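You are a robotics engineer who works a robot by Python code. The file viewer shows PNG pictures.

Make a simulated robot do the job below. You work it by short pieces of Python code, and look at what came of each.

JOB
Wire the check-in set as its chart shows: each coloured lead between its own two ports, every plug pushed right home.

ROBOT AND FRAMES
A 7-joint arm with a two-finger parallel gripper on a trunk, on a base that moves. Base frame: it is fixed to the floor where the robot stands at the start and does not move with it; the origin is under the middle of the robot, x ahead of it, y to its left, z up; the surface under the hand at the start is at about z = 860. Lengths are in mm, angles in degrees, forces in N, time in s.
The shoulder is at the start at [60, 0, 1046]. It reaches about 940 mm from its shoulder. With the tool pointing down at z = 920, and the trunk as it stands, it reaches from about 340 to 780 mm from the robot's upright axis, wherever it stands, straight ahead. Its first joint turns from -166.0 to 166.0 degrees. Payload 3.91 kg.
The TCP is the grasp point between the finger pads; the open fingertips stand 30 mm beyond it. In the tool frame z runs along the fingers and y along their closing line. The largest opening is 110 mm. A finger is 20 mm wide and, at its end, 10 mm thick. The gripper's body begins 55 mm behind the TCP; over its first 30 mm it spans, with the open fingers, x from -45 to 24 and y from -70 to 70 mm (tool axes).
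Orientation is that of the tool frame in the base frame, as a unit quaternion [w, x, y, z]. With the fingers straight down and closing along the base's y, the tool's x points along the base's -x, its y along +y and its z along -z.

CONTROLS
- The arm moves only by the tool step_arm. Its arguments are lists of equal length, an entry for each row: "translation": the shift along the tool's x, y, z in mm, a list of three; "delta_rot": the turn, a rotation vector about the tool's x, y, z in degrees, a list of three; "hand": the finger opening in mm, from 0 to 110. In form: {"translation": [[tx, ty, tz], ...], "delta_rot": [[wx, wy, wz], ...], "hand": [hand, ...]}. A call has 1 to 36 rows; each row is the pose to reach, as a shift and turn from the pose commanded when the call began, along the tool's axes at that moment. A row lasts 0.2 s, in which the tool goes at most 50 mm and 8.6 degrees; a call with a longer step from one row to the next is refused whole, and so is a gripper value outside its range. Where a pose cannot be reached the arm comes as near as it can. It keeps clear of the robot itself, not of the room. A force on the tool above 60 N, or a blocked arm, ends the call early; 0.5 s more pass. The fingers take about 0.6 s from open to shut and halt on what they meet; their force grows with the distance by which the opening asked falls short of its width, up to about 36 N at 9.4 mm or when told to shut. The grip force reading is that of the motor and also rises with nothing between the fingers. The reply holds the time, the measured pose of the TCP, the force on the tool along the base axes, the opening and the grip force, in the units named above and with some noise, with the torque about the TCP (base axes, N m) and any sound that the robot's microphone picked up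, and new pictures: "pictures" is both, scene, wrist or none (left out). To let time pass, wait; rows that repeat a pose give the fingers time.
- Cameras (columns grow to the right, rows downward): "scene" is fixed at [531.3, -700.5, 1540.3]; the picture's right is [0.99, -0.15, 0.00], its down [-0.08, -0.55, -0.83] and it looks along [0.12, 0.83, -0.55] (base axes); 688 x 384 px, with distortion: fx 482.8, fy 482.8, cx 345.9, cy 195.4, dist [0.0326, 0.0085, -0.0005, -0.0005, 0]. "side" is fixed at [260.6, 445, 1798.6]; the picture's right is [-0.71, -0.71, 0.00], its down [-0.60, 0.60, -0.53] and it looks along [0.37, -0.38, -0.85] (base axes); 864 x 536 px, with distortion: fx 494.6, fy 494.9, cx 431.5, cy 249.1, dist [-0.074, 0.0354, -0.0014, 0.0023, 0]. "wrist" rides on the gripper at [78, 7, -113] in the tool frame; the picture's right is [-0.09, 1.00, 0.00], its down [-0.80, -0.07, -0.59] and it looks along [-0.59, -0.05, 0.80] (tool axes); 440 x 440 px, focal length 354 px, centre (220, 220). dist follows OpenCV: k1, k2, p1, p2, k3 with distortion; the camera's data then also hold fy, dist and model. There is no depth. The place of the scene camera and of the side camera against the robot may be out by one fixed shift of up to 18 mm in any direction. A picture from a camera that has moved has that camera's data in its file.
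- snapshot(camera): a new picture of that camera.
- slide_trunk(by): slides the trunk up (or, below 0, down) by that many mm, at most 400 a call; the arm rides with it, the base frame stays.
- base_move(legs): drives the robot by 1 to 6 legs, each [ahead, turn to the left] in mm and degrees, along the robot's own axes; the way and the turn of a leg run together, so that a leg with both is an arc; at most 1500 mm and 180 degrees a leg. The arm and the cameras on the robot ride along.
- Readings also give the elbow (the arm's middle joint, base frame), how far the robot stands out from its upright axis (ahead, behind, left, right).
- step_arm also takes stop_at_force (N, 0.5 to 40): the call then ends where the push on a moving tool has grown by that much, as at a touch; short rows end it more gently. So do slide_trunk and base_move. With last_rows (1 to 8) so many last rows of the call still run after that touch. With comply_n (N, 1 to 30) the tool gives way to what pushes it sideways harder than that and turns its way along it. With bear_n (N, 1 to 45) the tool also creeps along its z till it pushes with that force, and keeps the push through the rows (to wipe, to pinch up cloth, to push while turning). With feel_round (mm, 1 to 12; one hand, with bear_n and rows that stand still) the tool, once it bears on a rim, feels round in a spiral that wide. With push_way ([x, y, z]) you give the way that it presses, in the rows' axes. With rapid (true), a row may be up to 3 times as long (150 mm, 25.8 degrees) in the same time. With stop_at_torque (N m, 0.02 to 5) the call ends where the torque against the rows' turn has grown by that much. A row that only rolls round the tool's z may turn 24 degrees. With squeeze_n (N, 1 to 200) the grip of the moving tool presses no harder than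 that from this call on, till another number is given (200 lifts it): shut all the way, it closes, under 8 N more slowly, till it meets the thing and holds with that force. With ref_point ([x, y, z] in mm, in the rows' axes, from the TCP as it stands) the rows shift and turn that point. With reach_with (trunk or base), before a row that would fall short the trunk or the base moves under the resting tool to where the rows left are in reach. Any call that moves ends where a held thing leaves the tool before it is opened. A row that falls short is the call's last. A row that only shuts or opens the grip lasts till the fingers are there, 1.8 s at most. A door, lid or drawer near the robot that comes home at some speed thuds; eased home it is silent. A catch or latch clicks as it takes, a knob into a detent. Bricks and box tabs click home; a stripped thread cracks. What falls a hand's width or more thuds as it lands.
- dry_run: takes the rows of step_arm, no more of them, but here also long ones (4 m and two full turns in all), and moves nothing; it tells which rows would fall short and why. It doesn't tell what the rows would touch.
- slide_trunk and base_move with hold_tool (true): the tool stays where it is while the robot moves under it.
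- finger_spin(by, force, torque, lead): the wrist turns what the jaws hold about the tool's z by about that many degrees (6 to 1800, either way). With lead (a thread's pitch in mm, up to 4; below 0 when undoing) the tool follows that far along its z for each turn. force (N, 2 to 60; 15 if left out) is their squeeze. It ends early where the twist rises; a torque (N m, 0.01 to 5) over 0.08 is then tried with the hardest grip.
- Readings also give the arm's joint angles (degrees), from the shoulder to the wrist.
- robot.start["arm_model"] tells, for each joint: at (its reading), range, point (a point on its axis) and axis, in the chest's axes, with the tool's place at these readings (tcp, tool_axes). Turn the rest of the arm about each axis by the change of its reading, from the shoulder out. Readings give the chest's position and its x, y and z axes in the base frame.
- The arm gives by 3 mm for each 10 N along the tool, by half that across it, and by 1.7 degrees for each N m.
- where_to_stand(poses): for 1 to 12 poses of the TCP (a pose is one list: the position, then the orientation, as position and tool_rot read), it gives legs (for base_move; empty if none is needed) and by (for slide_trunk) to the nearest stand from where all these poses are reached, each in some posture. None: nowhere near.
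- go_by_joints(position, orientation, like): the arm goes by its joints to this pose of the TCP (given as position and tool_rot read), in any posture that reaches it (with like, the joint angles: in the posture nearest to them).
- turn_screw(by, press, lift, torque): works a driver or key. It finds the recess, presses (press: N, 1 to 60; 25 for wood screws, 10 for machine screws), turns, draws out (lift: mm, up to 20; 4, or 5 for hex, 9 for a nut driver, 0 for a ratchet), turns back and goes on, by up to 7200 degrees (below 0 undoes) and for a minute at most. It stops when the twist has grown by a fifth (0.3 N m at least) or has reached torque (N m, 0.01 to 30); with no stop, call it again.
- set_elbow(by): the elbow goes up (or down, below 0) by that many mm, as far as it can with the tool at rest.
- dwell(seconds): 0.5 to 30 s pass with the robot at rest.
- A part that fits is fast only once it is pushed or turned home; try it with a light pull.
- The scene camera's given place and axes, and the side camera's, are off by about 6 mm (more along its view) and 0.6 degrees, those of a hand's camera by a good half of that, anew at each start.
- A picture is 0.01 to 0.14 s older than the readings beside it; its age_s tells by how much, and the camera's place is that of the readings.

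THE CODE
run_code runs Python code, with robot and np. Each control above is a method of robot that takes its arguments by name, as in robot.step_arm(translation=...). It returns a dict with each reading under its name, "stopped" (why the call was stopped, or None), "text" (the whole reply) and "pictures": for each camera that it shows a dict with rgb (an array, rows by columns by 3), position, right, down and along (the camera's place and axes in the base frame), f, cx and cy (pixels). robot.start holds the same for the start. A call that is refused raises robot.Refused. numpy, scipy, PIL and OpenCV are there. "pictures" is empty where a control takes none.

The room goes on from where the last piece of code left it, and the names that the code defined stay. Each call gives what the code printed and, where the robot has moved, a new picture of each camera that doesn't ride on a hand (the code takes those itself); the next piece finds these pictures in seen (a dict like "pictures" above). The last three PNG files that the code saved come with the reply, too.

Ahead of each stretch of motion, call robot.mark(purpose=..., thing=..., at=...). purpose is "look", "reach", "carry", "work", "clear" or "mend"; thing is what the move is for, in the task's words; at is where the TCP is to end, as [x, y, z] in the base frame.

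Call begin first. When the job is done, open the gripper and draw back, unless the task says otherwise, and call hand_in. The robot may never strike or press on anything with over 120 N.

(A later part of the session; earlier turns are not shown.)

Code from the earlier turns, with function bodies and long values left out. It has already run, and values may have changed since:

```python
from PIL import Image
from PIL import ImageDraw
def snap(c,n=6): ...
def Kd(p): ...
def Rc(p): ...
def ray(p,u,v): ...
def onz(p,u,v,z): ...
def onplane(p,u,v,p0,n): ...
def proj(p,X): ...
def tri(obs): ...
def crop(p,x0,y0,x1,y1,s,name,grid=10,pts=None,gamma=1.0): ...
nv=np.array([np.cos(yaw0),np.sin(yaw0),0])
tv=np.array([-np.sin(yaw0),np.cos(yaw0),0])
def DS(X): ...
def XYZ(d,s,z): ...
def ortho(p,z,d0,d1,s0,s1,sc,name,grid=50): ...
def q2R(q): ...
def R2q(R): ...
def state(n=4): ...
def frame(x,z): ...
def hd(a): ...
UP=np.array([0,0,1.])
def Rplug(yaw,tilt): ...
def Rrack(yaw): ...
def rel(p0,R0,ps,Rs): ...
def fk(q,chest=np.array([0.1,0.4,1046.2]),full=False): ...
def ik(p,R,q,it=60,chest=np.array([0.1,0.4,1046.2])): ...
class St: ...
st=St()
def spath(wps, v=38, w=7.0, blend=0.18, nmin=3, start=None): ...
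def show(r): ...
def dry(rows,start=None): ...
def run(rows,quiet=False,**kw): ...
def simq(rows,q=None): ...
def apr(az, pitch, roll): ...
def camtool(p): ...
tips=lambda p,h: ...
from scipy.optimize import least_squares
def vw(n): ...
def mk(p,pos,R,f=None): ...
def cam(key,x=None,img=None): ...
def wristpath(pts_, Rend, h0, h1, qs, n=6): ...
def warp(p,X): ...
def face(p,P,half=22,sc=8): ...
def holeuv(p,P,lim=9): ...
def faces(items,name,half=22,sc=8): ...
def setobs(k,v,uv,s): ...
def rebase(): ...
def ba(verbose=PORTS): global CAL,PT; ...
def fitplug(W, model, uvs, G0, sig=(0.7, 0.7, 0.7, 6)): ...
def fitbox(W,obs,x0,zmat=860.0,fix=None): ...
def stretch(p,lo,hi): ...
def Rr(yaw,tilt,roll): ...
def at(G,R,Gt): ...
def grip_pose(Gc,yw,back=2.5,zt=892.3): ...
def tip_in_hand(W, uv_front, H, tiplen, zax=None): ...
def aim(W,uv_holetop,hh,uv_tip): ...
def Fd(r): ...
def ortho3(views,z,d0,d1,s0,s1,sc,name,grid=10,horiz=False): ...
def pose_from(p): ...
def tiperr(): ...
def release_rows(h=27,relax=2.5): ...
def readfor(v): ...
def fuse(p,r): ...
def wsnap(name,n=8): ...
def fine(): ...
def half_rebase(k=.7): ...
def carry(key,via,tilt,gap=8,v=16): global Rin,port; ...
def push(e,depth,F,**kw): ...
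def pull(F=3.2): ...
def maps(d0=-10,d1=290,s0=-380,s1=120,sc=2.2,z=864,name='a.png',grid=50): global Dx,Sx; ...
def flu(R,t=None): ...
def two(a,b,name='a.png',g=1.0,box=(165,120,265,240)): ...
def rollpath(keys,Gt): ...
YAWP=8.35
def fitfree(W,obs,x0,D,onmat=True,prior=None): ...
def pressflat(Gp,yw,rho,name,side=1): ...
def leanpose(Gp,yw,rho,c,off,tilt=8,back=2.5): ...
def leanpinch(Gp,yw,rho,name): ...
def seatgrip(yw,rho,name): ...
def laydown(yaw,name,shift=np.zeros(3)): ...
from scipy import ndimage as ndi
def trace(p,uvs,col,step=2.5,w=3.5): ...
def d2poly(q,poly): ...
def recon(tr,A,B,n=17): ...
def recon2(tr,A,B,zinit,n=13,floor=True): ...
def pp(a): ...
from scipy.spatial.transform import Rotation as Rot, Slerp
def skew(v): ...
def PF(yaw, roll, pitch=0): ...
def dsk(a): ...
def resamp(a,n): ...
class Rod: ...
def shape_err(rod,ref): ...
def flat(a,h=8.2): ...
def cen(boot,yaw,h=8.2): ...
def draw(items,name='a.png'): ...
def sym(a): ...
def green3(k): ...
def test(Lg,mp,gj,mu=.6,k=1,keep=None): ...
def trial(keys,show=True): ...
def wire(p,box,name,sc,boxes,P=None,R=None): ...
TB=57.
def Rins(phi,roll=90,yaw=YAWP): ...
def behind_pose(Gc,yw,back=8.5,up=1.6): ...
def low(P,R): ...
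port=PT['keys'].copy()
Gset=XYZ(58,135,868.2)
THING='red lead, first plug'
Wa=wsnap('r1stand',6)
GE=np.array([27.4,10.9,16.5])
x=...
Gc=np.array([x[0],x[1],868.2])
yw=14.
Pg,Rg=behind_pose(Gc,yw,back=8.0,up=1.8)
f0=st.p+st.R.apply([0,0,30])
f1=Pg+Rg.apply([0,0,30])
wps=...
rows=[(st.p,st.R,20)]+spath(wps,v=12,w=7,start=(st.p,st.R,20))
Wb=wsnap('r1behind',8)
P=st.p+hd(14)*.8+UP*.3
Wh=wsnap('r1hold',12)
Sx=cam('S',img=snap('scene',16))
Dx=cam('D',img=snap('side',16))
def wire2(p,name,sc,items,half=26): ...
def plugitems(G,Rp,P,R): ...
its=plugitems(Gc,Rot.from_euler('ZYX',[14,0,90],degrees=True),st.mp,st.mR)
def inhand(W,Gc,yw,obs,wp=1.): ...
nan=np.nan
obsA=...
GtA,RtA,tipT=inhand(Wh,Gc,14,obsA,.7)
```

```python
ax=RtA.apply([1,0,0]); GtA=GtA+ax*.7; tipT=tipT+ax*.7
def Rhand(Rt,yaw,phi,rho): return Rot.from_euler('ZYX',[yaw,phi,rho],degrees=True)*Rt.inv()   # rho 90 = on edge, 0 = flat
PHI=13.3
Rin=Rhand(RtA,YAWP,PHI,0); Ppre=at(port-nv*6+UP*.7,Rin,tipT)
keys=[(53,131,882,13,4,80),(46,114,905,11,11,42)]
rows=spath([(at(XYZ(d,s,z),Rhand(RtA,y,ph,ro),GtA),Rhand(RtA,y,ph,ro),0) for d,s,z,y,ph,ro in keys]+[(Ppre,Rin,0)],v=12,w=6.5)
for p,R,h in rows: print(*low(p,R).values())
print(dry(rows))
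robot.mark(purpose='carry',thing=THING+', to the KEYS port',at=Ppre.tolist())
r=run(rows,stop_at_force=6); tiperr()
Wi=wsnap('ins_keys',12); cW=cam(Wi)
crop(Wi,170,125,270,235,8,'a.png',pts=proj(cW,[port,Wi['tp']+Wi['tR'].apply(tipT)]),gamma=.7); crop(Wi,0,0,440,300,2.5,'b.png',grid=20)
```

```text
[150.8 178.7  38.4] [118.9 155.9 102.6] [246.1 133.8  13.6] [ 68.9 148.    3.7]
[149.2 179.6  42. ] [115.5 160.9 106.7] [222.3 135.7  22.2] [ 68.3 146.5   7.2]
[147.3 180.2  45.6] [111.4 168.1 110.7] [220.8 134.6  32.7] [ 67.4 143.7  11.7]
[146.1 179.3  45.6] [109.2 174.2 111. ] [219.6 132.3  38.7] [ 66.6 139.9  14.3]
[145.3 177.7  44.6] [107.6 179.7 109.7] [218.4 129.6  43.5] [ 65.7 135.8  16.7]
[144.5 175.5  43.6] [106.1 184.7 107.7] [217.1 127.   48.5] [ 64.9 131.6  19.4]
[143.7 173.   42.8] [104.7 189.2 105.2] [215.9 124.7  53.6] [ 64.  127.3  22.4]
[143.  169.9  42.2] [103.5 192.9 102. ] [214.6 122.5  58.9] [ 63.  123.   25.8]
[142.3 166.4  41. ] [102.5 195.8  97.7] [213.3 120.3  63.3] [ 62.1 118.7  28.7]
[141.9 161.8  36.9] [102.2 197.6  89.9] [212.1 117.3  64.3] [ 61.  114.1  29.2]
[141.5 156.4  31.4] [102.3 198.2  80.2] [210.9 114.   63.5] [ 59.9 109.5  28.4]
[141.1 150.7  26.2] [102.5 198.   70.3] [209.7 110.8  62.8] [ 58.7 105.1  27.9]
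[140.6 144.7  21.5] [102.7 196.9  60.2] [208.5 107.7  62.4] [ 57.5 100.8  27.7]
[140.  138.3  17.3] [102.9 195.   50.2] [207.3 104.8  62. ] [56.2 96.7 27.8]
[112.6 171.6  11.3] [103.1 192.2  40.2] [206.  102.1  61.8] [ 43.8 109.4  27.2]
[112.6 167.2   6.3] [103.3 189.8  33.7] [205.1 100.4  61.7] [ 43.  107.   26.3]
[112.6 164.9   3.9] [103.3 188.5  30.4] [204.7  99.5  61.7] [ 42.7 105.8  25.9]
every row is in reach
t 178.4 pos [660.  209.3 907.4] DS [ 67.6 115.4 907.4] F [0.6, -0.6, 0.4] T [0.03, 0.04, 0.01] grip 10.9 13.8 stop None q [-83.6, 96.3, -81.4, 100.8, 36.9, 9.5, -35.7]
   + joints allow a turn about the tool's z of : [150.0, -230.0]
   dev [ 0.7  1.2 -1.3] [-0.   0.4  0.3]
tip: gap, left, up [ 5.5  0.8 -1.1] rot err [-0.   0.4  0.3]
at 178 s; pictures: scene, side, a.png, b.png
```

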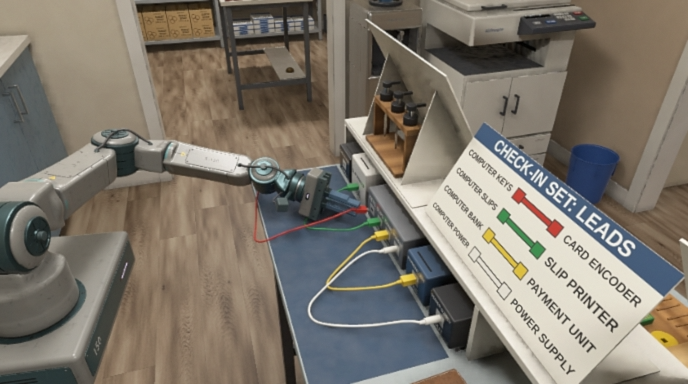

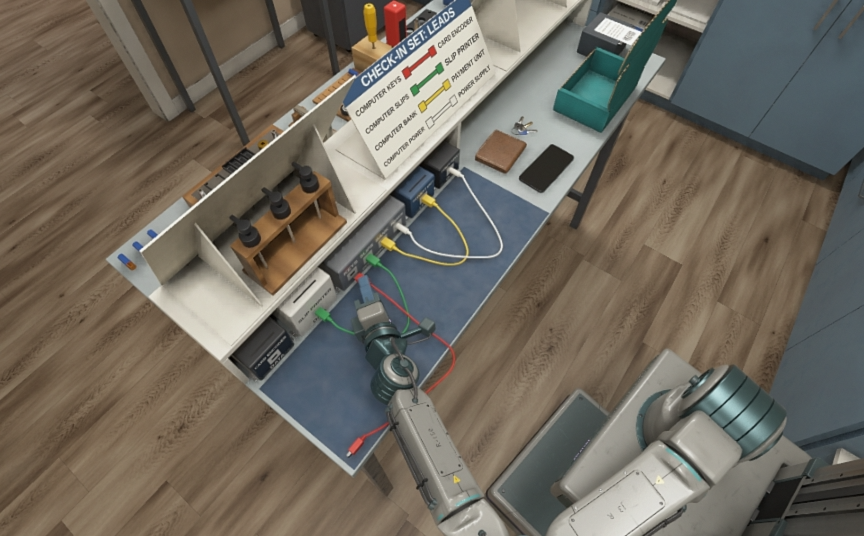

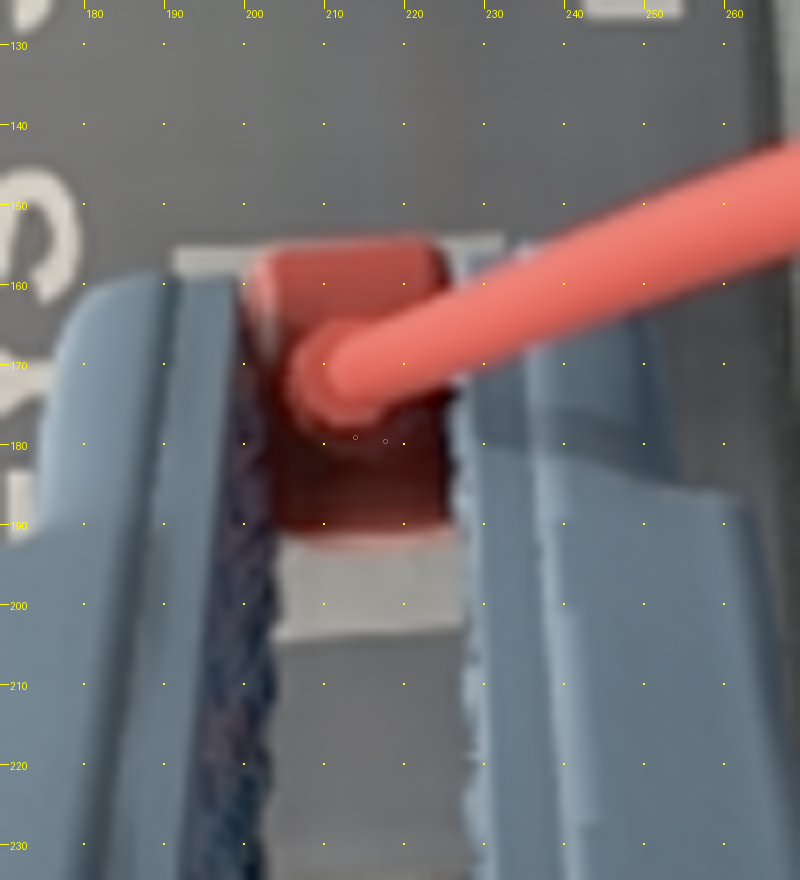

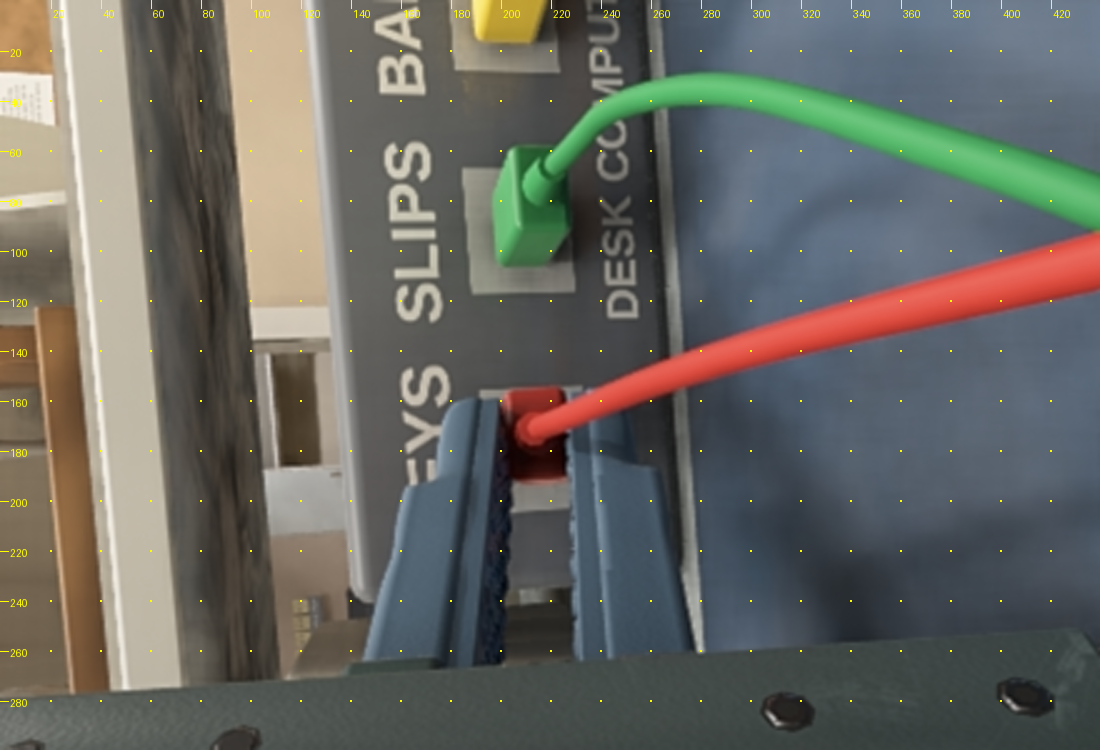

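```python
crop(Wi,185,145,245,210,14,'a.png',gamma=.7,grid=5)
for uv in [(191.2,155.3),(232.5,153.5),(215,203.7)]: print(DS(onplane(cW,*uv,port,nv))-DS(port))
def toolfit(W,Gt0,Rt0,obs,wp=.7):
    c=cam(W); R0=Rt0*Rot.from_euler('X',-90,degrees=True)
    def pose(x): return Gt0+R0.apply([0,x[0],x[1]]),R0*Rot.from_euler('ZY',x[2:4],degrees=True)
    def res(x):
        G,R=pose(x); d=(proj(c,[W['tp']+W['tR'].apply(G+R.apply(m)) for m,uv in obs])-np.array([uv for m,uv in obs],float)).ravel(); return np.r_[d[~np.isnan(d)],x[2]*1.,x[3]*wp]
    s=least_squares(res,[0,0,0,0]); G,R=pose(s.x); tip=G+R.apply([22.7,0,0]); print('x',np.round(s.x,2).tolist(),'res',s.fun,'tip rel port',np.round(DS(W['tp']+W['tR'].apply(tip))-DS(port),2).tolist())
    return G,R*Rot.from_euler('X',90,degrees=True),tip
obs2=[((-13.2,0,-8.25),(213,154.3)),((13.2,0,8.25),(217.0,193.0)),((-23.5,0,0),(212.1,170.9))]
for wp in (.01,.7): toolfit(Wi,GtA,RtA,obs2,wp)
Sx=cam('S',img=snap('scene',16));Dx=cam('D',img=snap('side',16))
its=plugitems(st.mp+st.mR.apply(GtA),st.mR*RtA,st.mp,st.mR)+[(port,Rot.from_euler('Z',YAWP,degrees=True),((0,0),(-14,14),(-12,12)),'magenta')]
Image.fromarray(np.concatenate([wire2(Sx,None,12,its),wire2(Dx,None,12,its)],0)).save('b.png'); print(low(st.mp,st.mR), st.r['elbow'])
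```

```text
[  0.  -14.3  12.1]
[  0.  -14.3 -12.1]
[ 0.  14.2  0.4]
x [-0.27, -0.52, -0.22, -0.04] res [-0.7  0.6  0.4 -0.2  0.3 -0.4 -0.2 -0. ] tip rel port [5.42, 0.27, -0.77]
x [-0.27, -0.53, -0.22, -0.03] res [-0.7  0.6  0.4 -0.2  0.3 -0.4 -0.2 -0. ] tip rel port [5.42, 0.26, -0.77]
{'body': array([112.6, 165.2,   2.7]), 'knob': array([103.3, 188.8,  29.2]), 'cam': array([204.1,  99.4,  61. ]), 'tips': array([ 42.3, 106.4,  24.3])} [136.9, 371.6, 999.2]
at 178 s; pictures: a.png, b.png
```

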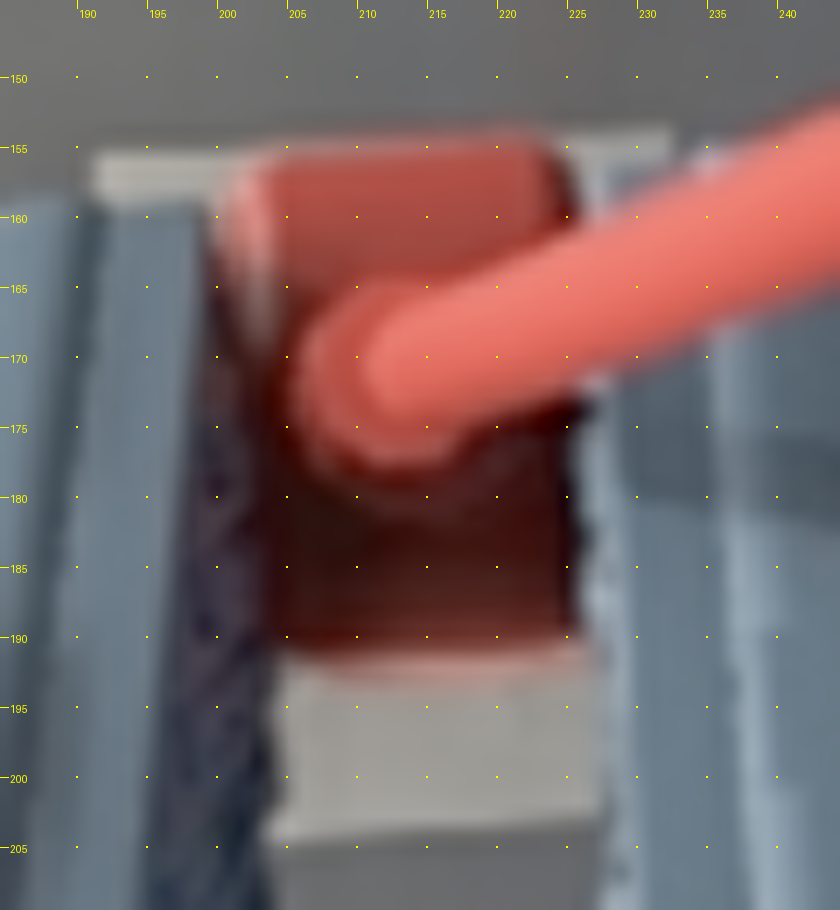

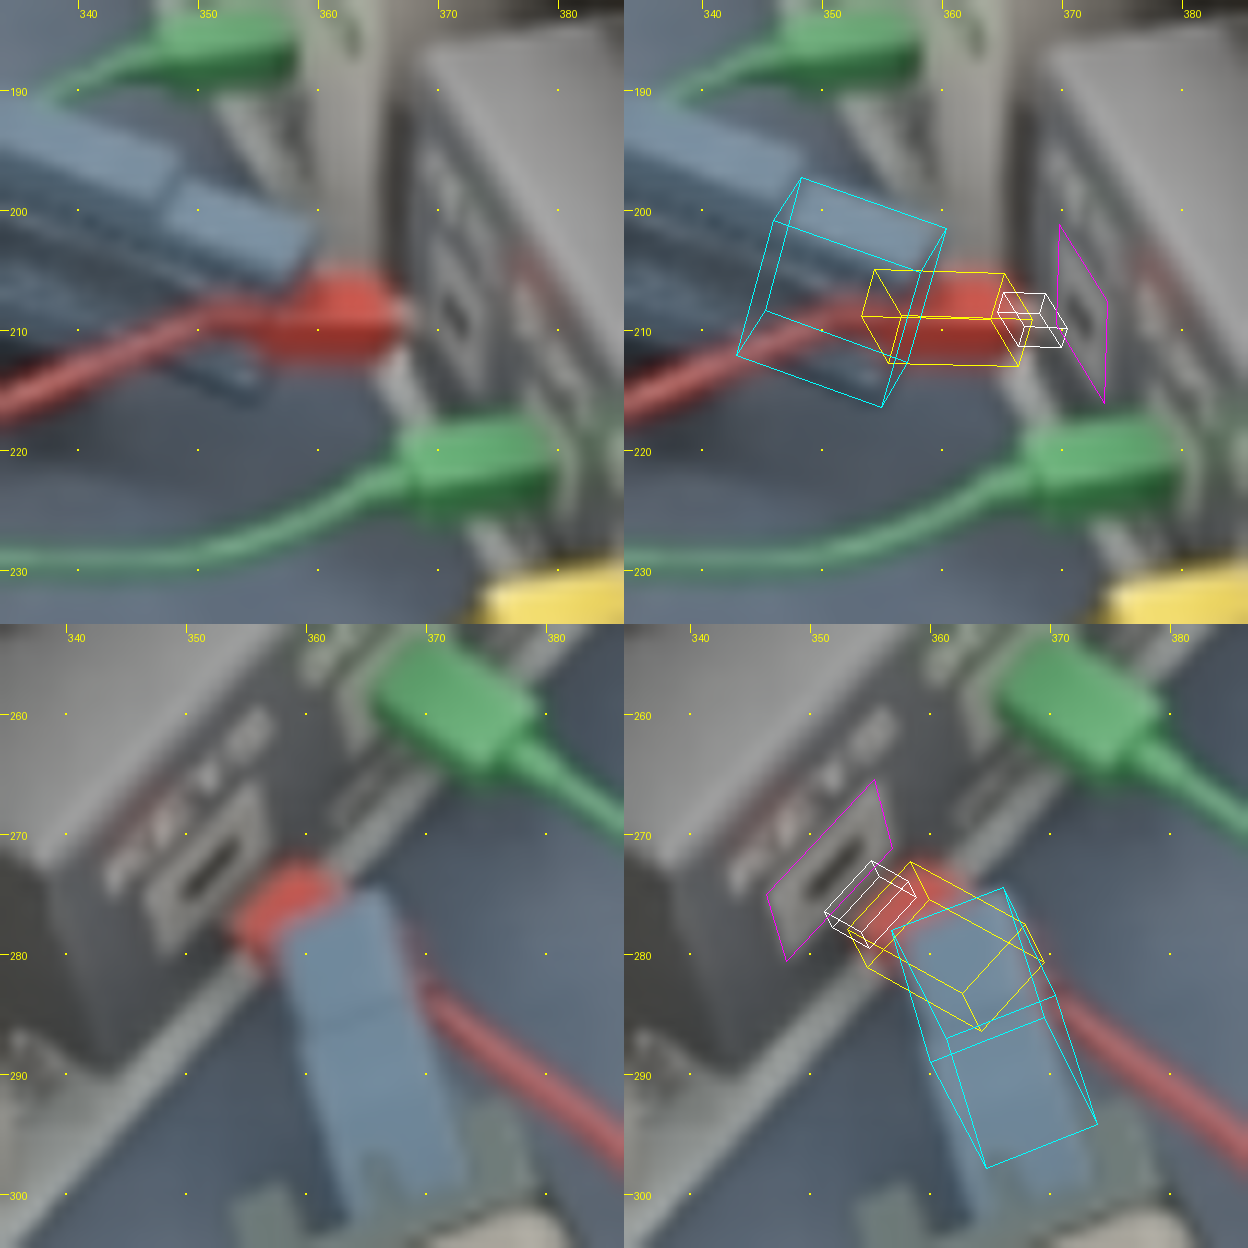

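```python
GtA,RtA2,tipT=toolfit(Wi,GtA,RtA,obs2,.7); tipT=tipT+[0,.1,0]
def edge(img,p0,p1,wid=1.5,ch=(1/3,1/3,1/3)):
    # subpixel place of the strongest step between p0 and p1
    p0=np.array(p0,float);p1=np.array(p1,float); L=np.linalg.norm(p1-p0); t=(p1-p0)/L; n=t[::-1]*[1,-1]; ts=np.arange(0,L,.1); g=img['rgb']@np.array(ch)
    v=np.mean([ndi.map_coordinates(g,(p0+n*o+ts[:,None]*t)[:,::-1].T,order=3) for o in np.linspace(-wid,wid,5)],0); dv=np.abs(np.gradient(v)); i=dv.argmax(); m=(np.abs(ts-ts[i])<1.3)*np.clip(dv-.3*dv[i],0,None)
    return p0+t*(m@ts)/m.sum()
def plate(W,g1,g2,g3):
    c=cam(W); a=edge(W,(g1[0]-4,g1[1]+1.5),(g1[0]+4,g1[1]+1.5),.4); b=edge(W,(g1[0]+4,g1[1]-4),(g1[0]+4,g1[1]+1.8),1.2); a2=edge(W,(g2[0]-3,g2[1]+.7),(g2[0]+3,g2[1]+.7),.3); l=edge(W,(g3[0],g3[1]-4),(g3[0],g3[1]+4),4)
    Q=np.array([DS(onplane(c,*uv,port,nv))-DS(port) for uv in (a,a2,b,l)]); T=DS(W['tp']+W['tR'].apply(tipT))-DS(port)
    print('top,bot,right,left',np.round([Q[0,2],Q[1,2],Q[2,1],Q[3,1]],2).tolist(),'uv',a,a2,b,l); e=np.array([T[0],T[1]-(Q[2,1]+Q[3,1])/2,T[2]-(Q[0,2]-12.1)]); print('tip gap,left,up',np.round(e,2).tolist()); return e
e=plate(Wi,(191.2,155.3),(232.5,153.5),(215,203.7))
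P=st.p-tv*e[1]+UP*(-e[2]+.15)
robot.mark(purpose='work',thing=THING+': start the tip in the KEYS port',at=(P+nv*(e[0]+3)).tolist())
r=run([(P+nv*x,st.R,0) for x in (1.,2.7,3.9)],stop_at_force=3)
Wi=wsnap('ins_keys2',12); crop(Wi,185,145,245,210,14,'a.png',gamma=.7,grid=5)
e=plate(Wi,(194,155.3),(236,153.5),(215,204.5))
```

```text
x [-0.27, -0.53, -0.22, -0.03] res [-0.7  0.6  0.4 -0.2  0.3 -0.4 -0.2 -0. ] tip rel port [5.42, 0.26, -0.77]
top,bot,right,left [12.11, -12.12, -14.13, 14.14] uv [191.3 156.8] [232.5 154.2] [195.2 155.4] [215.  203.6]
tip gap,left,up [5.44, 0.26, -0.88]
t 179.4 pos [662.6 208.8 908.4] DS [ 65.1 114.6 908.4] F [-0.3, 0.6, -0.7] T [0.0, -0.01, -0.02] grip 10.9 13.9 stop None q [-83.1, 96.3, -81.6, 100.2, 36.8, 9.7, -35.7]
   + joints allow a turn about the tool's z of : [150.0, -230.0]
   dev [-0.6  0.4 -1.4] [-0.   0.4  0.3]
top,bot,right,left [11.88, -12.58, -13.77, 14.63] uv [193.4 156.8] [235.6 154.2] [198.  155.9] [215.  205.3]
tip gap,left,up [2.36, -0.59, -0.09]
at 179 s; pictures: scene, side, a.png
```

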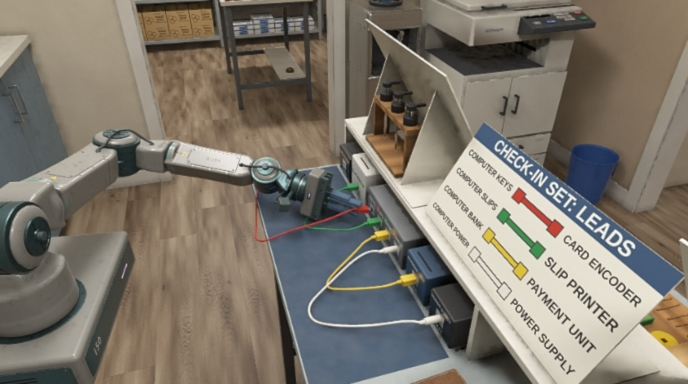

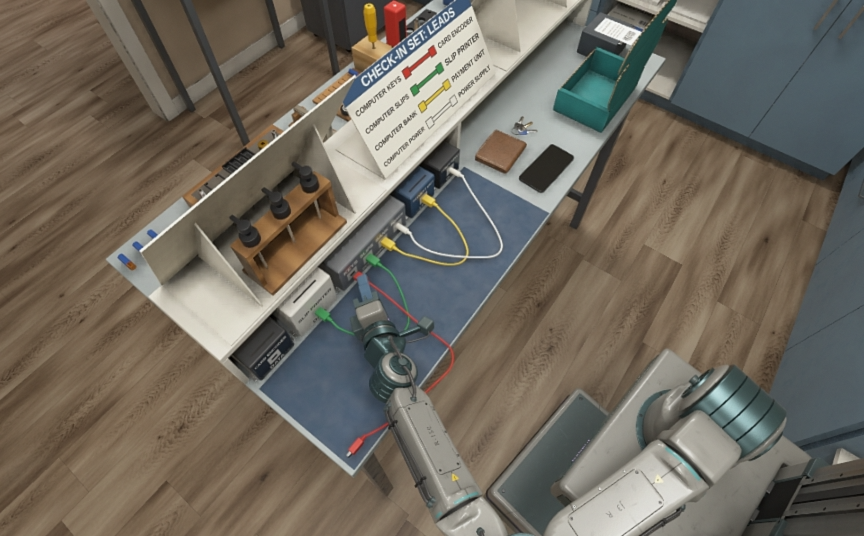

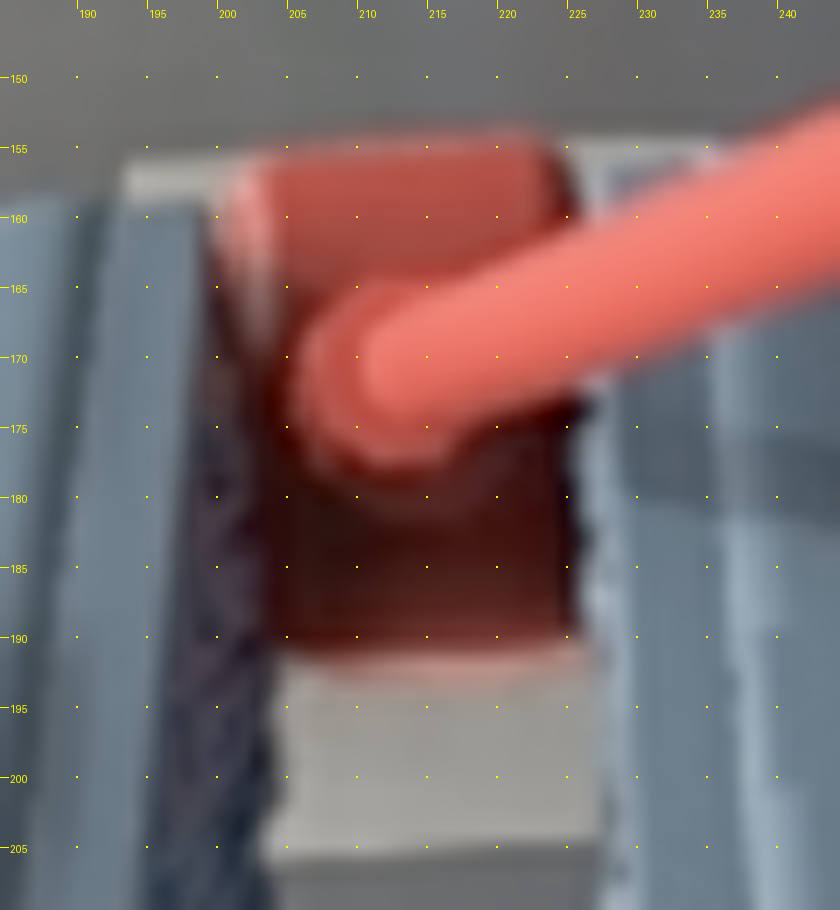

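```python
P=st.p+tv*.5+UP*.1
r=run([(P+nv*x-UP*max(0,x-2)*.12,st.R,0) for x in (.4,1.2,2.2,3.2,4.2,5.2,5.8,5.8,5.8)],stop_at_force=2.5); print(Fd(r))
Wi=wsnap('start_keys',12); crop(Wi,185,145,245,210,14,'a.png',gamma=.7,grid=5)
e=plate(Wi,(194.5,155.3),(238,153.5),(215,205))
def sides(name='b.png',G=None,Rp=None):
    global Sx,Dx
    Sx=cam('S',img=snap('scene',16));Dx=cam('D',img=snap('side',16))
    its=plugitems(st.mp+st.mR.apply(GtA) if G is None else G,st.mR*RtA if Rp is None else Rp,st.mp,st.mR)+[(port,Rot.from_euler('Z',YAWP,degrees=True),((0,0),(-14,14),(-12,12)),'magenta')]
    Image.fromarray(np.concatenate([wire2(Sx,None,12,its),wire2(Dx,None,12,its)],0)).save(name)
sides(); print(low(st.mp,st.mR))
```

```text
t 181.2 pos [666.8 209.7 908.3] DS [ 60.8 114.9 908.3] F [0.5, -0.5, 0.1] T [-0.01, -0.02, 0.02] grip 10.9 14.4 stop stopped in row 7: the force on the tool changed by as much as was asked; the commanded pose now lies on the row's line, as far along as the tool got q [-82.7, 96.5, -81.9, 99.3, 36.7, 10.1, -35.5]
   + joints allow a turn about the tool's z of : [150.0, -230.0]
   + stopped in row 7 : the force on the tool changed by as much as was asked; the commanded pose now lies on the row's line, as far along as the tool got
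   dev [-2.1  0.  -1.1] [-0.   0.4  0.3]
[ 0.4 -0.6  0.1]
top,bot,right,left [12.52, -11.57, -14.47, 13.91] uv [195.4 156.8] [237.6 154.2] [198.5 153.2] [215.  203.5]
tip gap,left,up [-1.51, 0.38, 0.45]
{'body': array([105.5, 165.2,   4.3]), 'knob': array([ 96.2, 188.8,  30.8]), 'cam': array([197.1,  99.5,  62.6]), 'tips': array([ 35.3, 106.3,  26. ])}
at 181 s; pictures: scene, side, a.png, b.png
```

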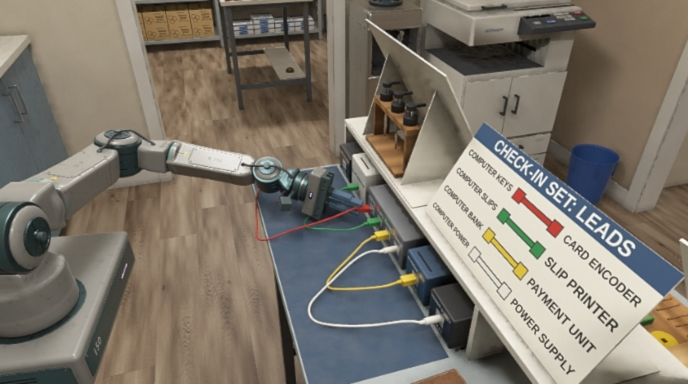

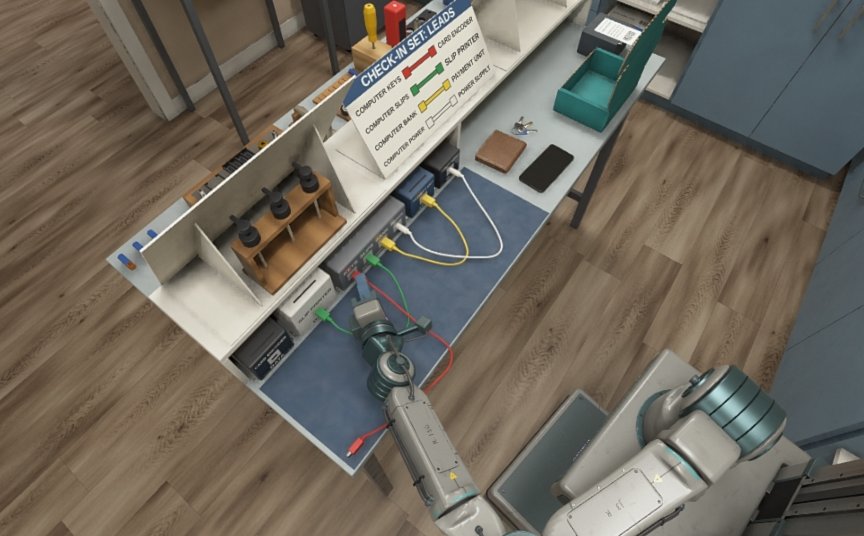

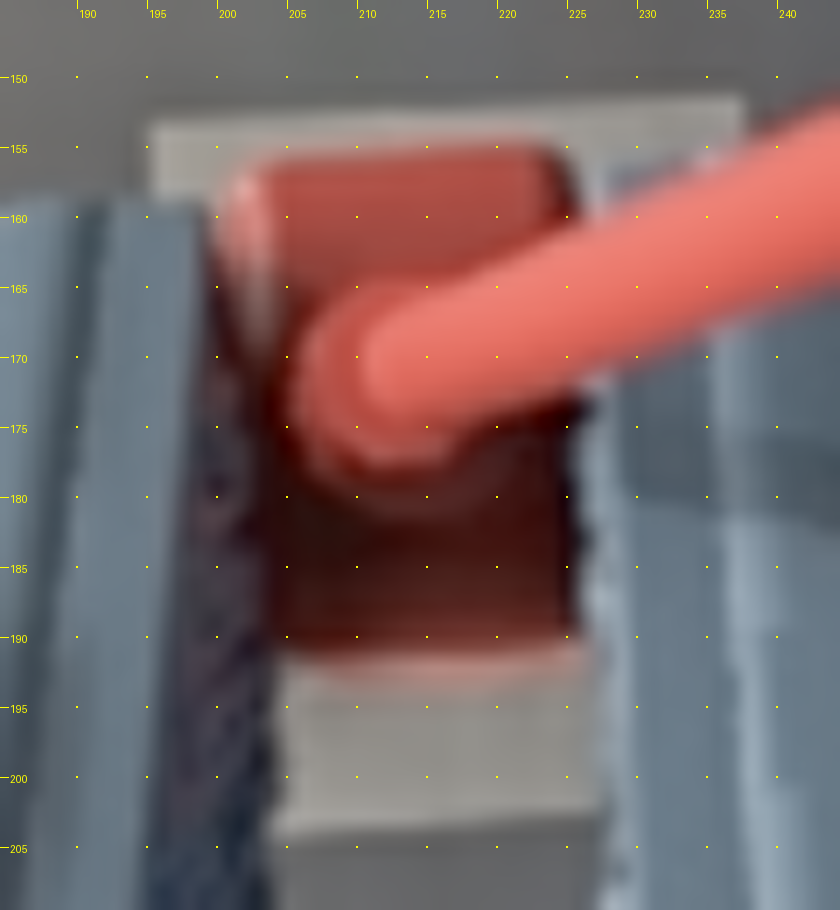

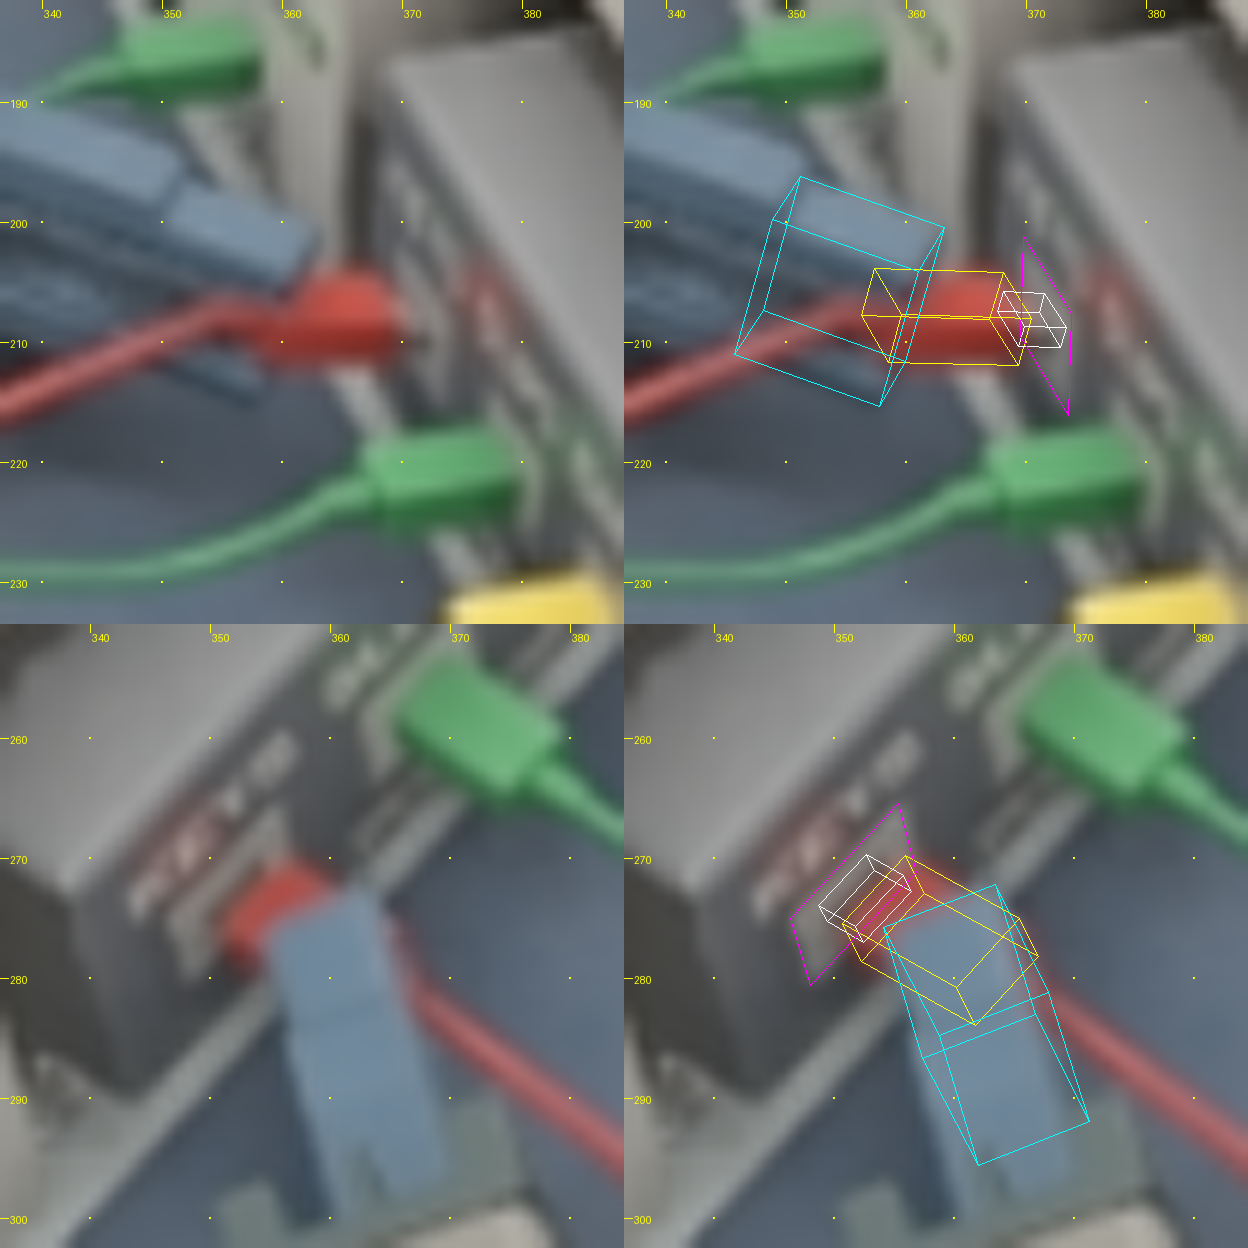

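```python
ca=cam(Wa); Gs=np.array([x[0],x[1],868.25]); print('tip len',(onz(ca,219.5,216.3,868.25+6.1)-onz(ca,217,206.5,868.25+8.1))@hd(13))
Gg=PT['slips'].copy(); Gg[2]=895.65; Gg=Gg-nv*13.7; Rgn=Rot.from_euler('Z',YAWP,degrees=True)
its=plugitems(st.mp+st.mR.apply(GtA),st.mR*RtA,st.mp,st.mR)[:2]+plugitems(Gg,Rgn,st.mp,st.mR)[:1]
Image.fromarray(np.concatenate([wire2(Sx,None,18,its,22),wire2(Dx,None,18,its,22)],0)).save('b.png')
def prof(c,G,R,y,z,ch,xs):
    uv=proj(c,[G+R.apply([x_,y,z]) for x_ in xs]); return ndi.map_coordinates(c['rgb']@np.array(ch,float),uv[:,::-1].T,order=3)
xs=np.arange(6,22,1.); print(xs)
for c,y,z in [(Sx,-8.25,0),(Sx,-8.25,-2),(Dx,0,5.45),(Dx,4,5.45)]:
    print('red',prof(c,st.mp+st.mR.apply(GtA),st.mR*RtA,y,z,(1,-1,0),xs).round()); print('grn',prof(c,Gg,Rgn,y,z,(-1,1,0),xs).round())
print(st.r['text'])
```

```text
tip len 8.97586474319027
[ 6.  7.  8.  9. 10. 11. 12. 13. 14. 15. 16. 17. 18. 19. 20. 21.]
red [82. 81. 78. 74. 68. 60. 52. 42. 32. 24. 16. 11.  7.  5.  4.  3.]
grn [43. 41. 39. 37. 33. 29. 25. 20. 16. 13. 11. 10. 10. 10. 10.  9.]
red [71. 70. 68. 65. 60. 54. 47. 38. 30. 22. 15. 10.  7.  4.  3.  3.]
grn [36. 35. 33. 31. 28. 25. 21. 17. 14. 11.  9.  8.  8.  8.  8.  8.]
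red [78. 88. 93. 94. 90. 82. 71. 58. 44. 32. 23. 16. 11.  9.  9. 10.]
grn [67. 66. 65. 62. 58. 52. 45. 37. 29. 22. 17. 14. 12. 11. 11. 11.]
red [66. 79. 88. 91. 88. 81. 70. 57. 44. 32. 23. 16. 11.  9.  9. 10.]
grn [67. 66. 63. 60. 56. 49. 42. 34. 26. 20. 15. 12. 11. 10.  9.  9.]
time: 181.2
position: [666.8, 209.7, 908.3]
tool_rot: [0.293, -0.453, 0.629, -0.559]
ft_force: [0.5, -0.5, 0.1]
torque: [-0.01, -0.02, 0.02]
grip_width: 10.9
grip_force: 14.4
joint angles: [-82.7, 96.5, -81.9, 99.3, 36.7, 10.1, -35.5]
elbow: [144.4, 366.8, 997.9]
joints allow a turn about the tool's z of: [150.0, -230.0]
trunk travel left (down, up): [-491.0, 119.0]
robot x, y, heading: [-3.1, 0.6, -0.2]
stands out: [701.0, 250.0, 437.0, 258.0]
chest position: [-0.7, -0.1, 1045.1]
chest axes: [[1.0, -0.0001, -0.0001], [0.0001, 1.0, -0.0002], [0.0001, 0.0002, 1.0]]
stopped in row 7: the force on the tool changed by as much as was asked; the commanded pose now lies on the row's line, as far along as the tool got
at 181 s; pictures: b.png
```

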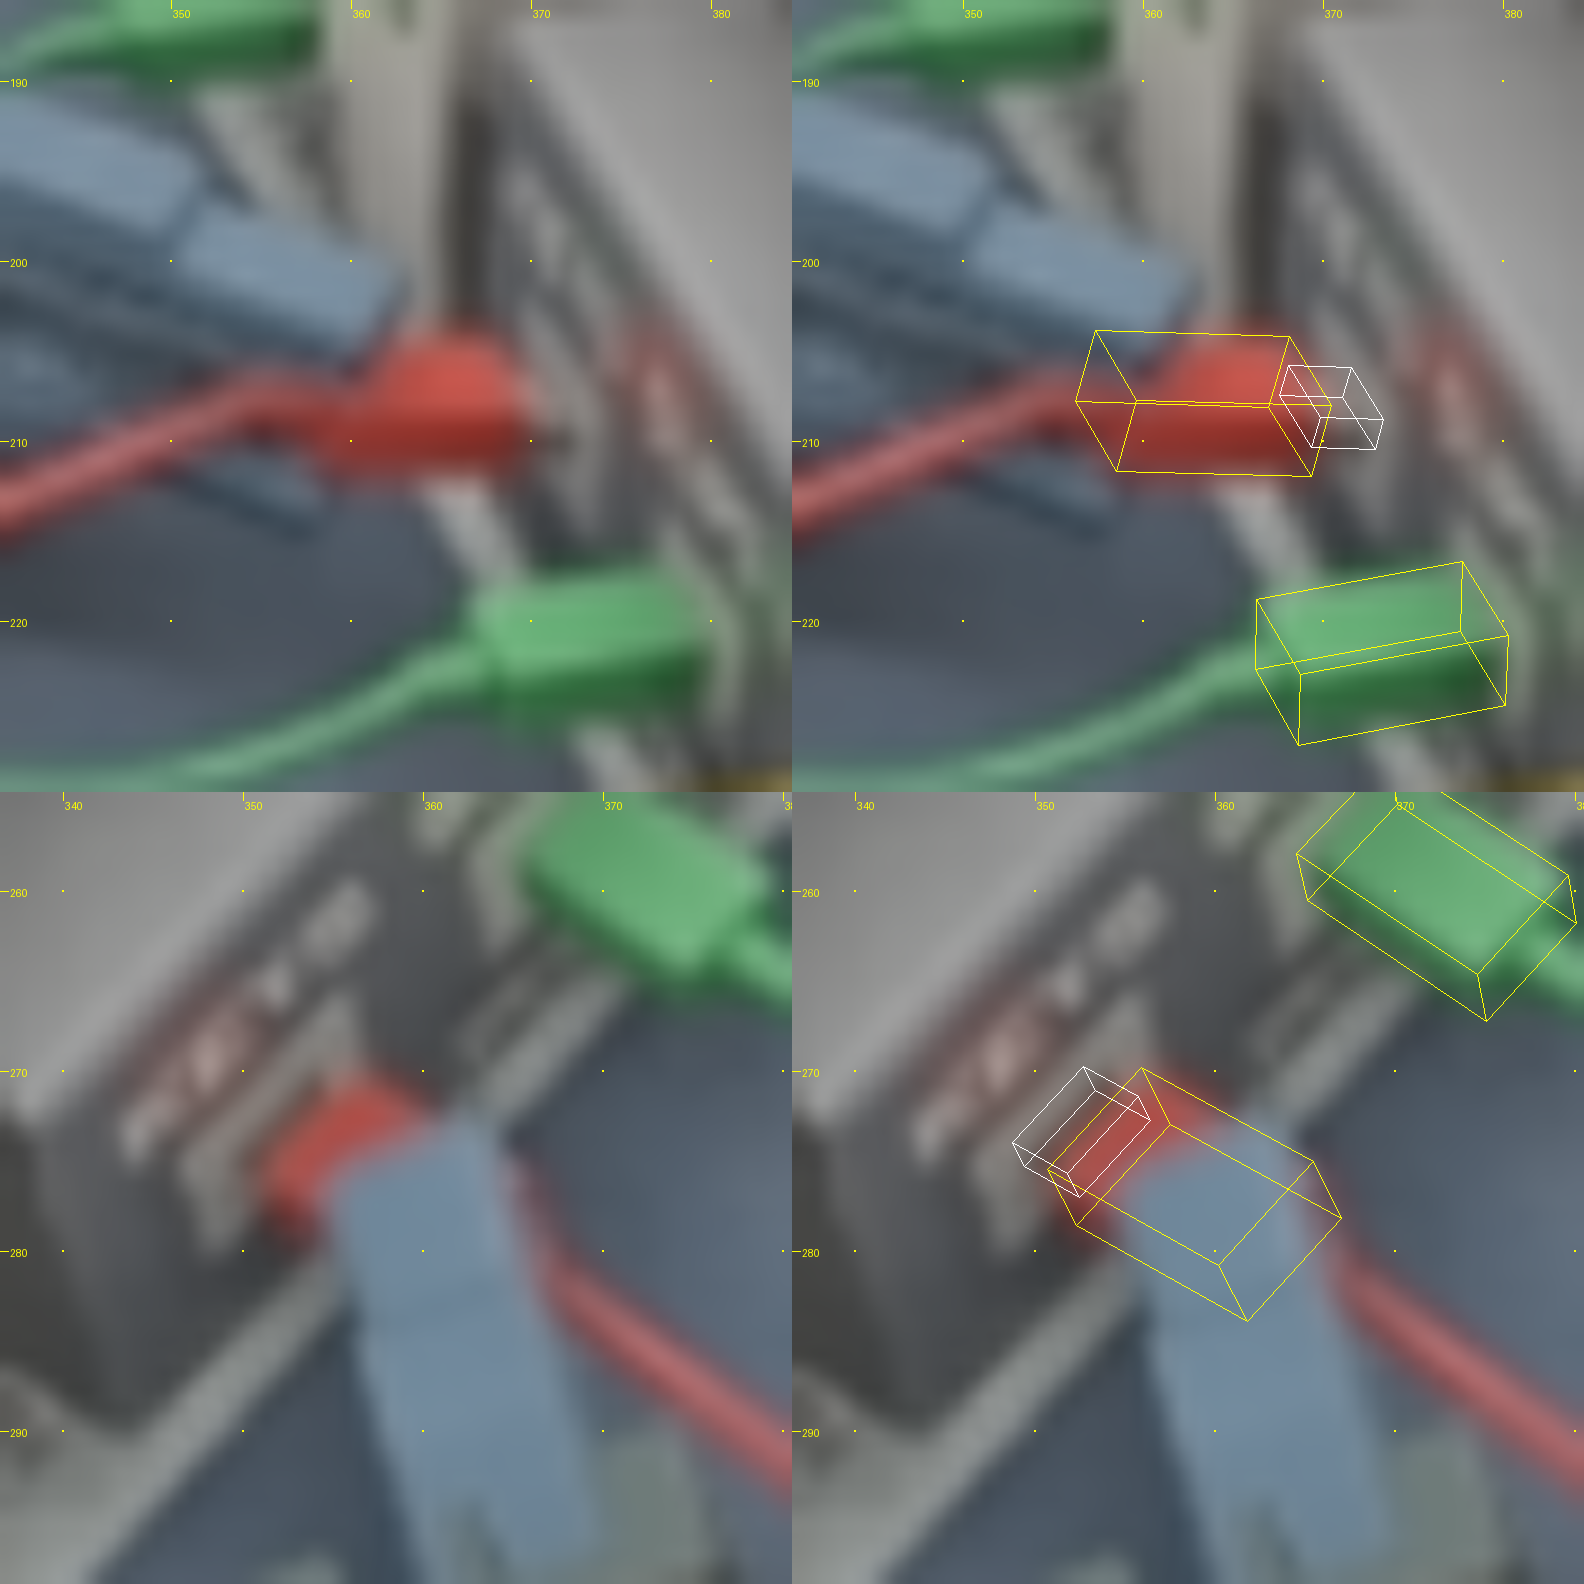

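```python
FT=np.array([0,0,30.])
def lever(steps,**kw):
    g=st.p+st.R.apply(FT); rows=[]
    for fw,lf,dn,ph in steps:
        R=Rot.from_rotvec(tv*np.radians(ph))*st.R; rows.append((at(g+nv*fw+tv*lf-UP*dn,R,FT),R,0))
    r=run(rows,quiet=True,**kw); fine()
    print('F',Fd(r),'T',np.round(np.array(r['torque'])@np.array([nv,tv,UP]).T,2).tolist(),'grip',r['grip_width'],r['grip_force'],'heard',r.get('heard'),r['stopped'])
    print('fingertip rel port',DS(st.mp+st.mR.apply(FT))-DS(port),'body',low(st.mp,st.mR)['body']); return r
print(DS(st.mp+st.mR.apply(FT))-DS(port))
robot.mark(purpose='work',thing=THING+': level it and push it home',at=(st.mp+nv*7-UP*4).tolist())
r=lever([(.8,-.1,.4,.1),(1.3,-.2,1.2,.6),(1.6,-.3,2.1,1.3),(1.9,-.3,3.0,2.0),(2.2,-.3,3.9,2.7),(2.2,-.3,3.9,2.7),(2.2,-.3,3.9,2.7)],stop_at_force=11)
Wi=wsnap('level_keys',8); crop(Wi,175,135,265,220,10,'a.png',gamma=.7,grid=5); sides()
```

```text
[27.3  0.4  7.2]
F [-3.9  0.2  7. ] T [-0.18, -0.4, -0.08] grip 11.3 15.0 heard None None
fingertip rel port [26.6  1.1  7.6] body [105.8 166.    6.8]
at 183 s; pictures: scene, side, a.png, b.png
```

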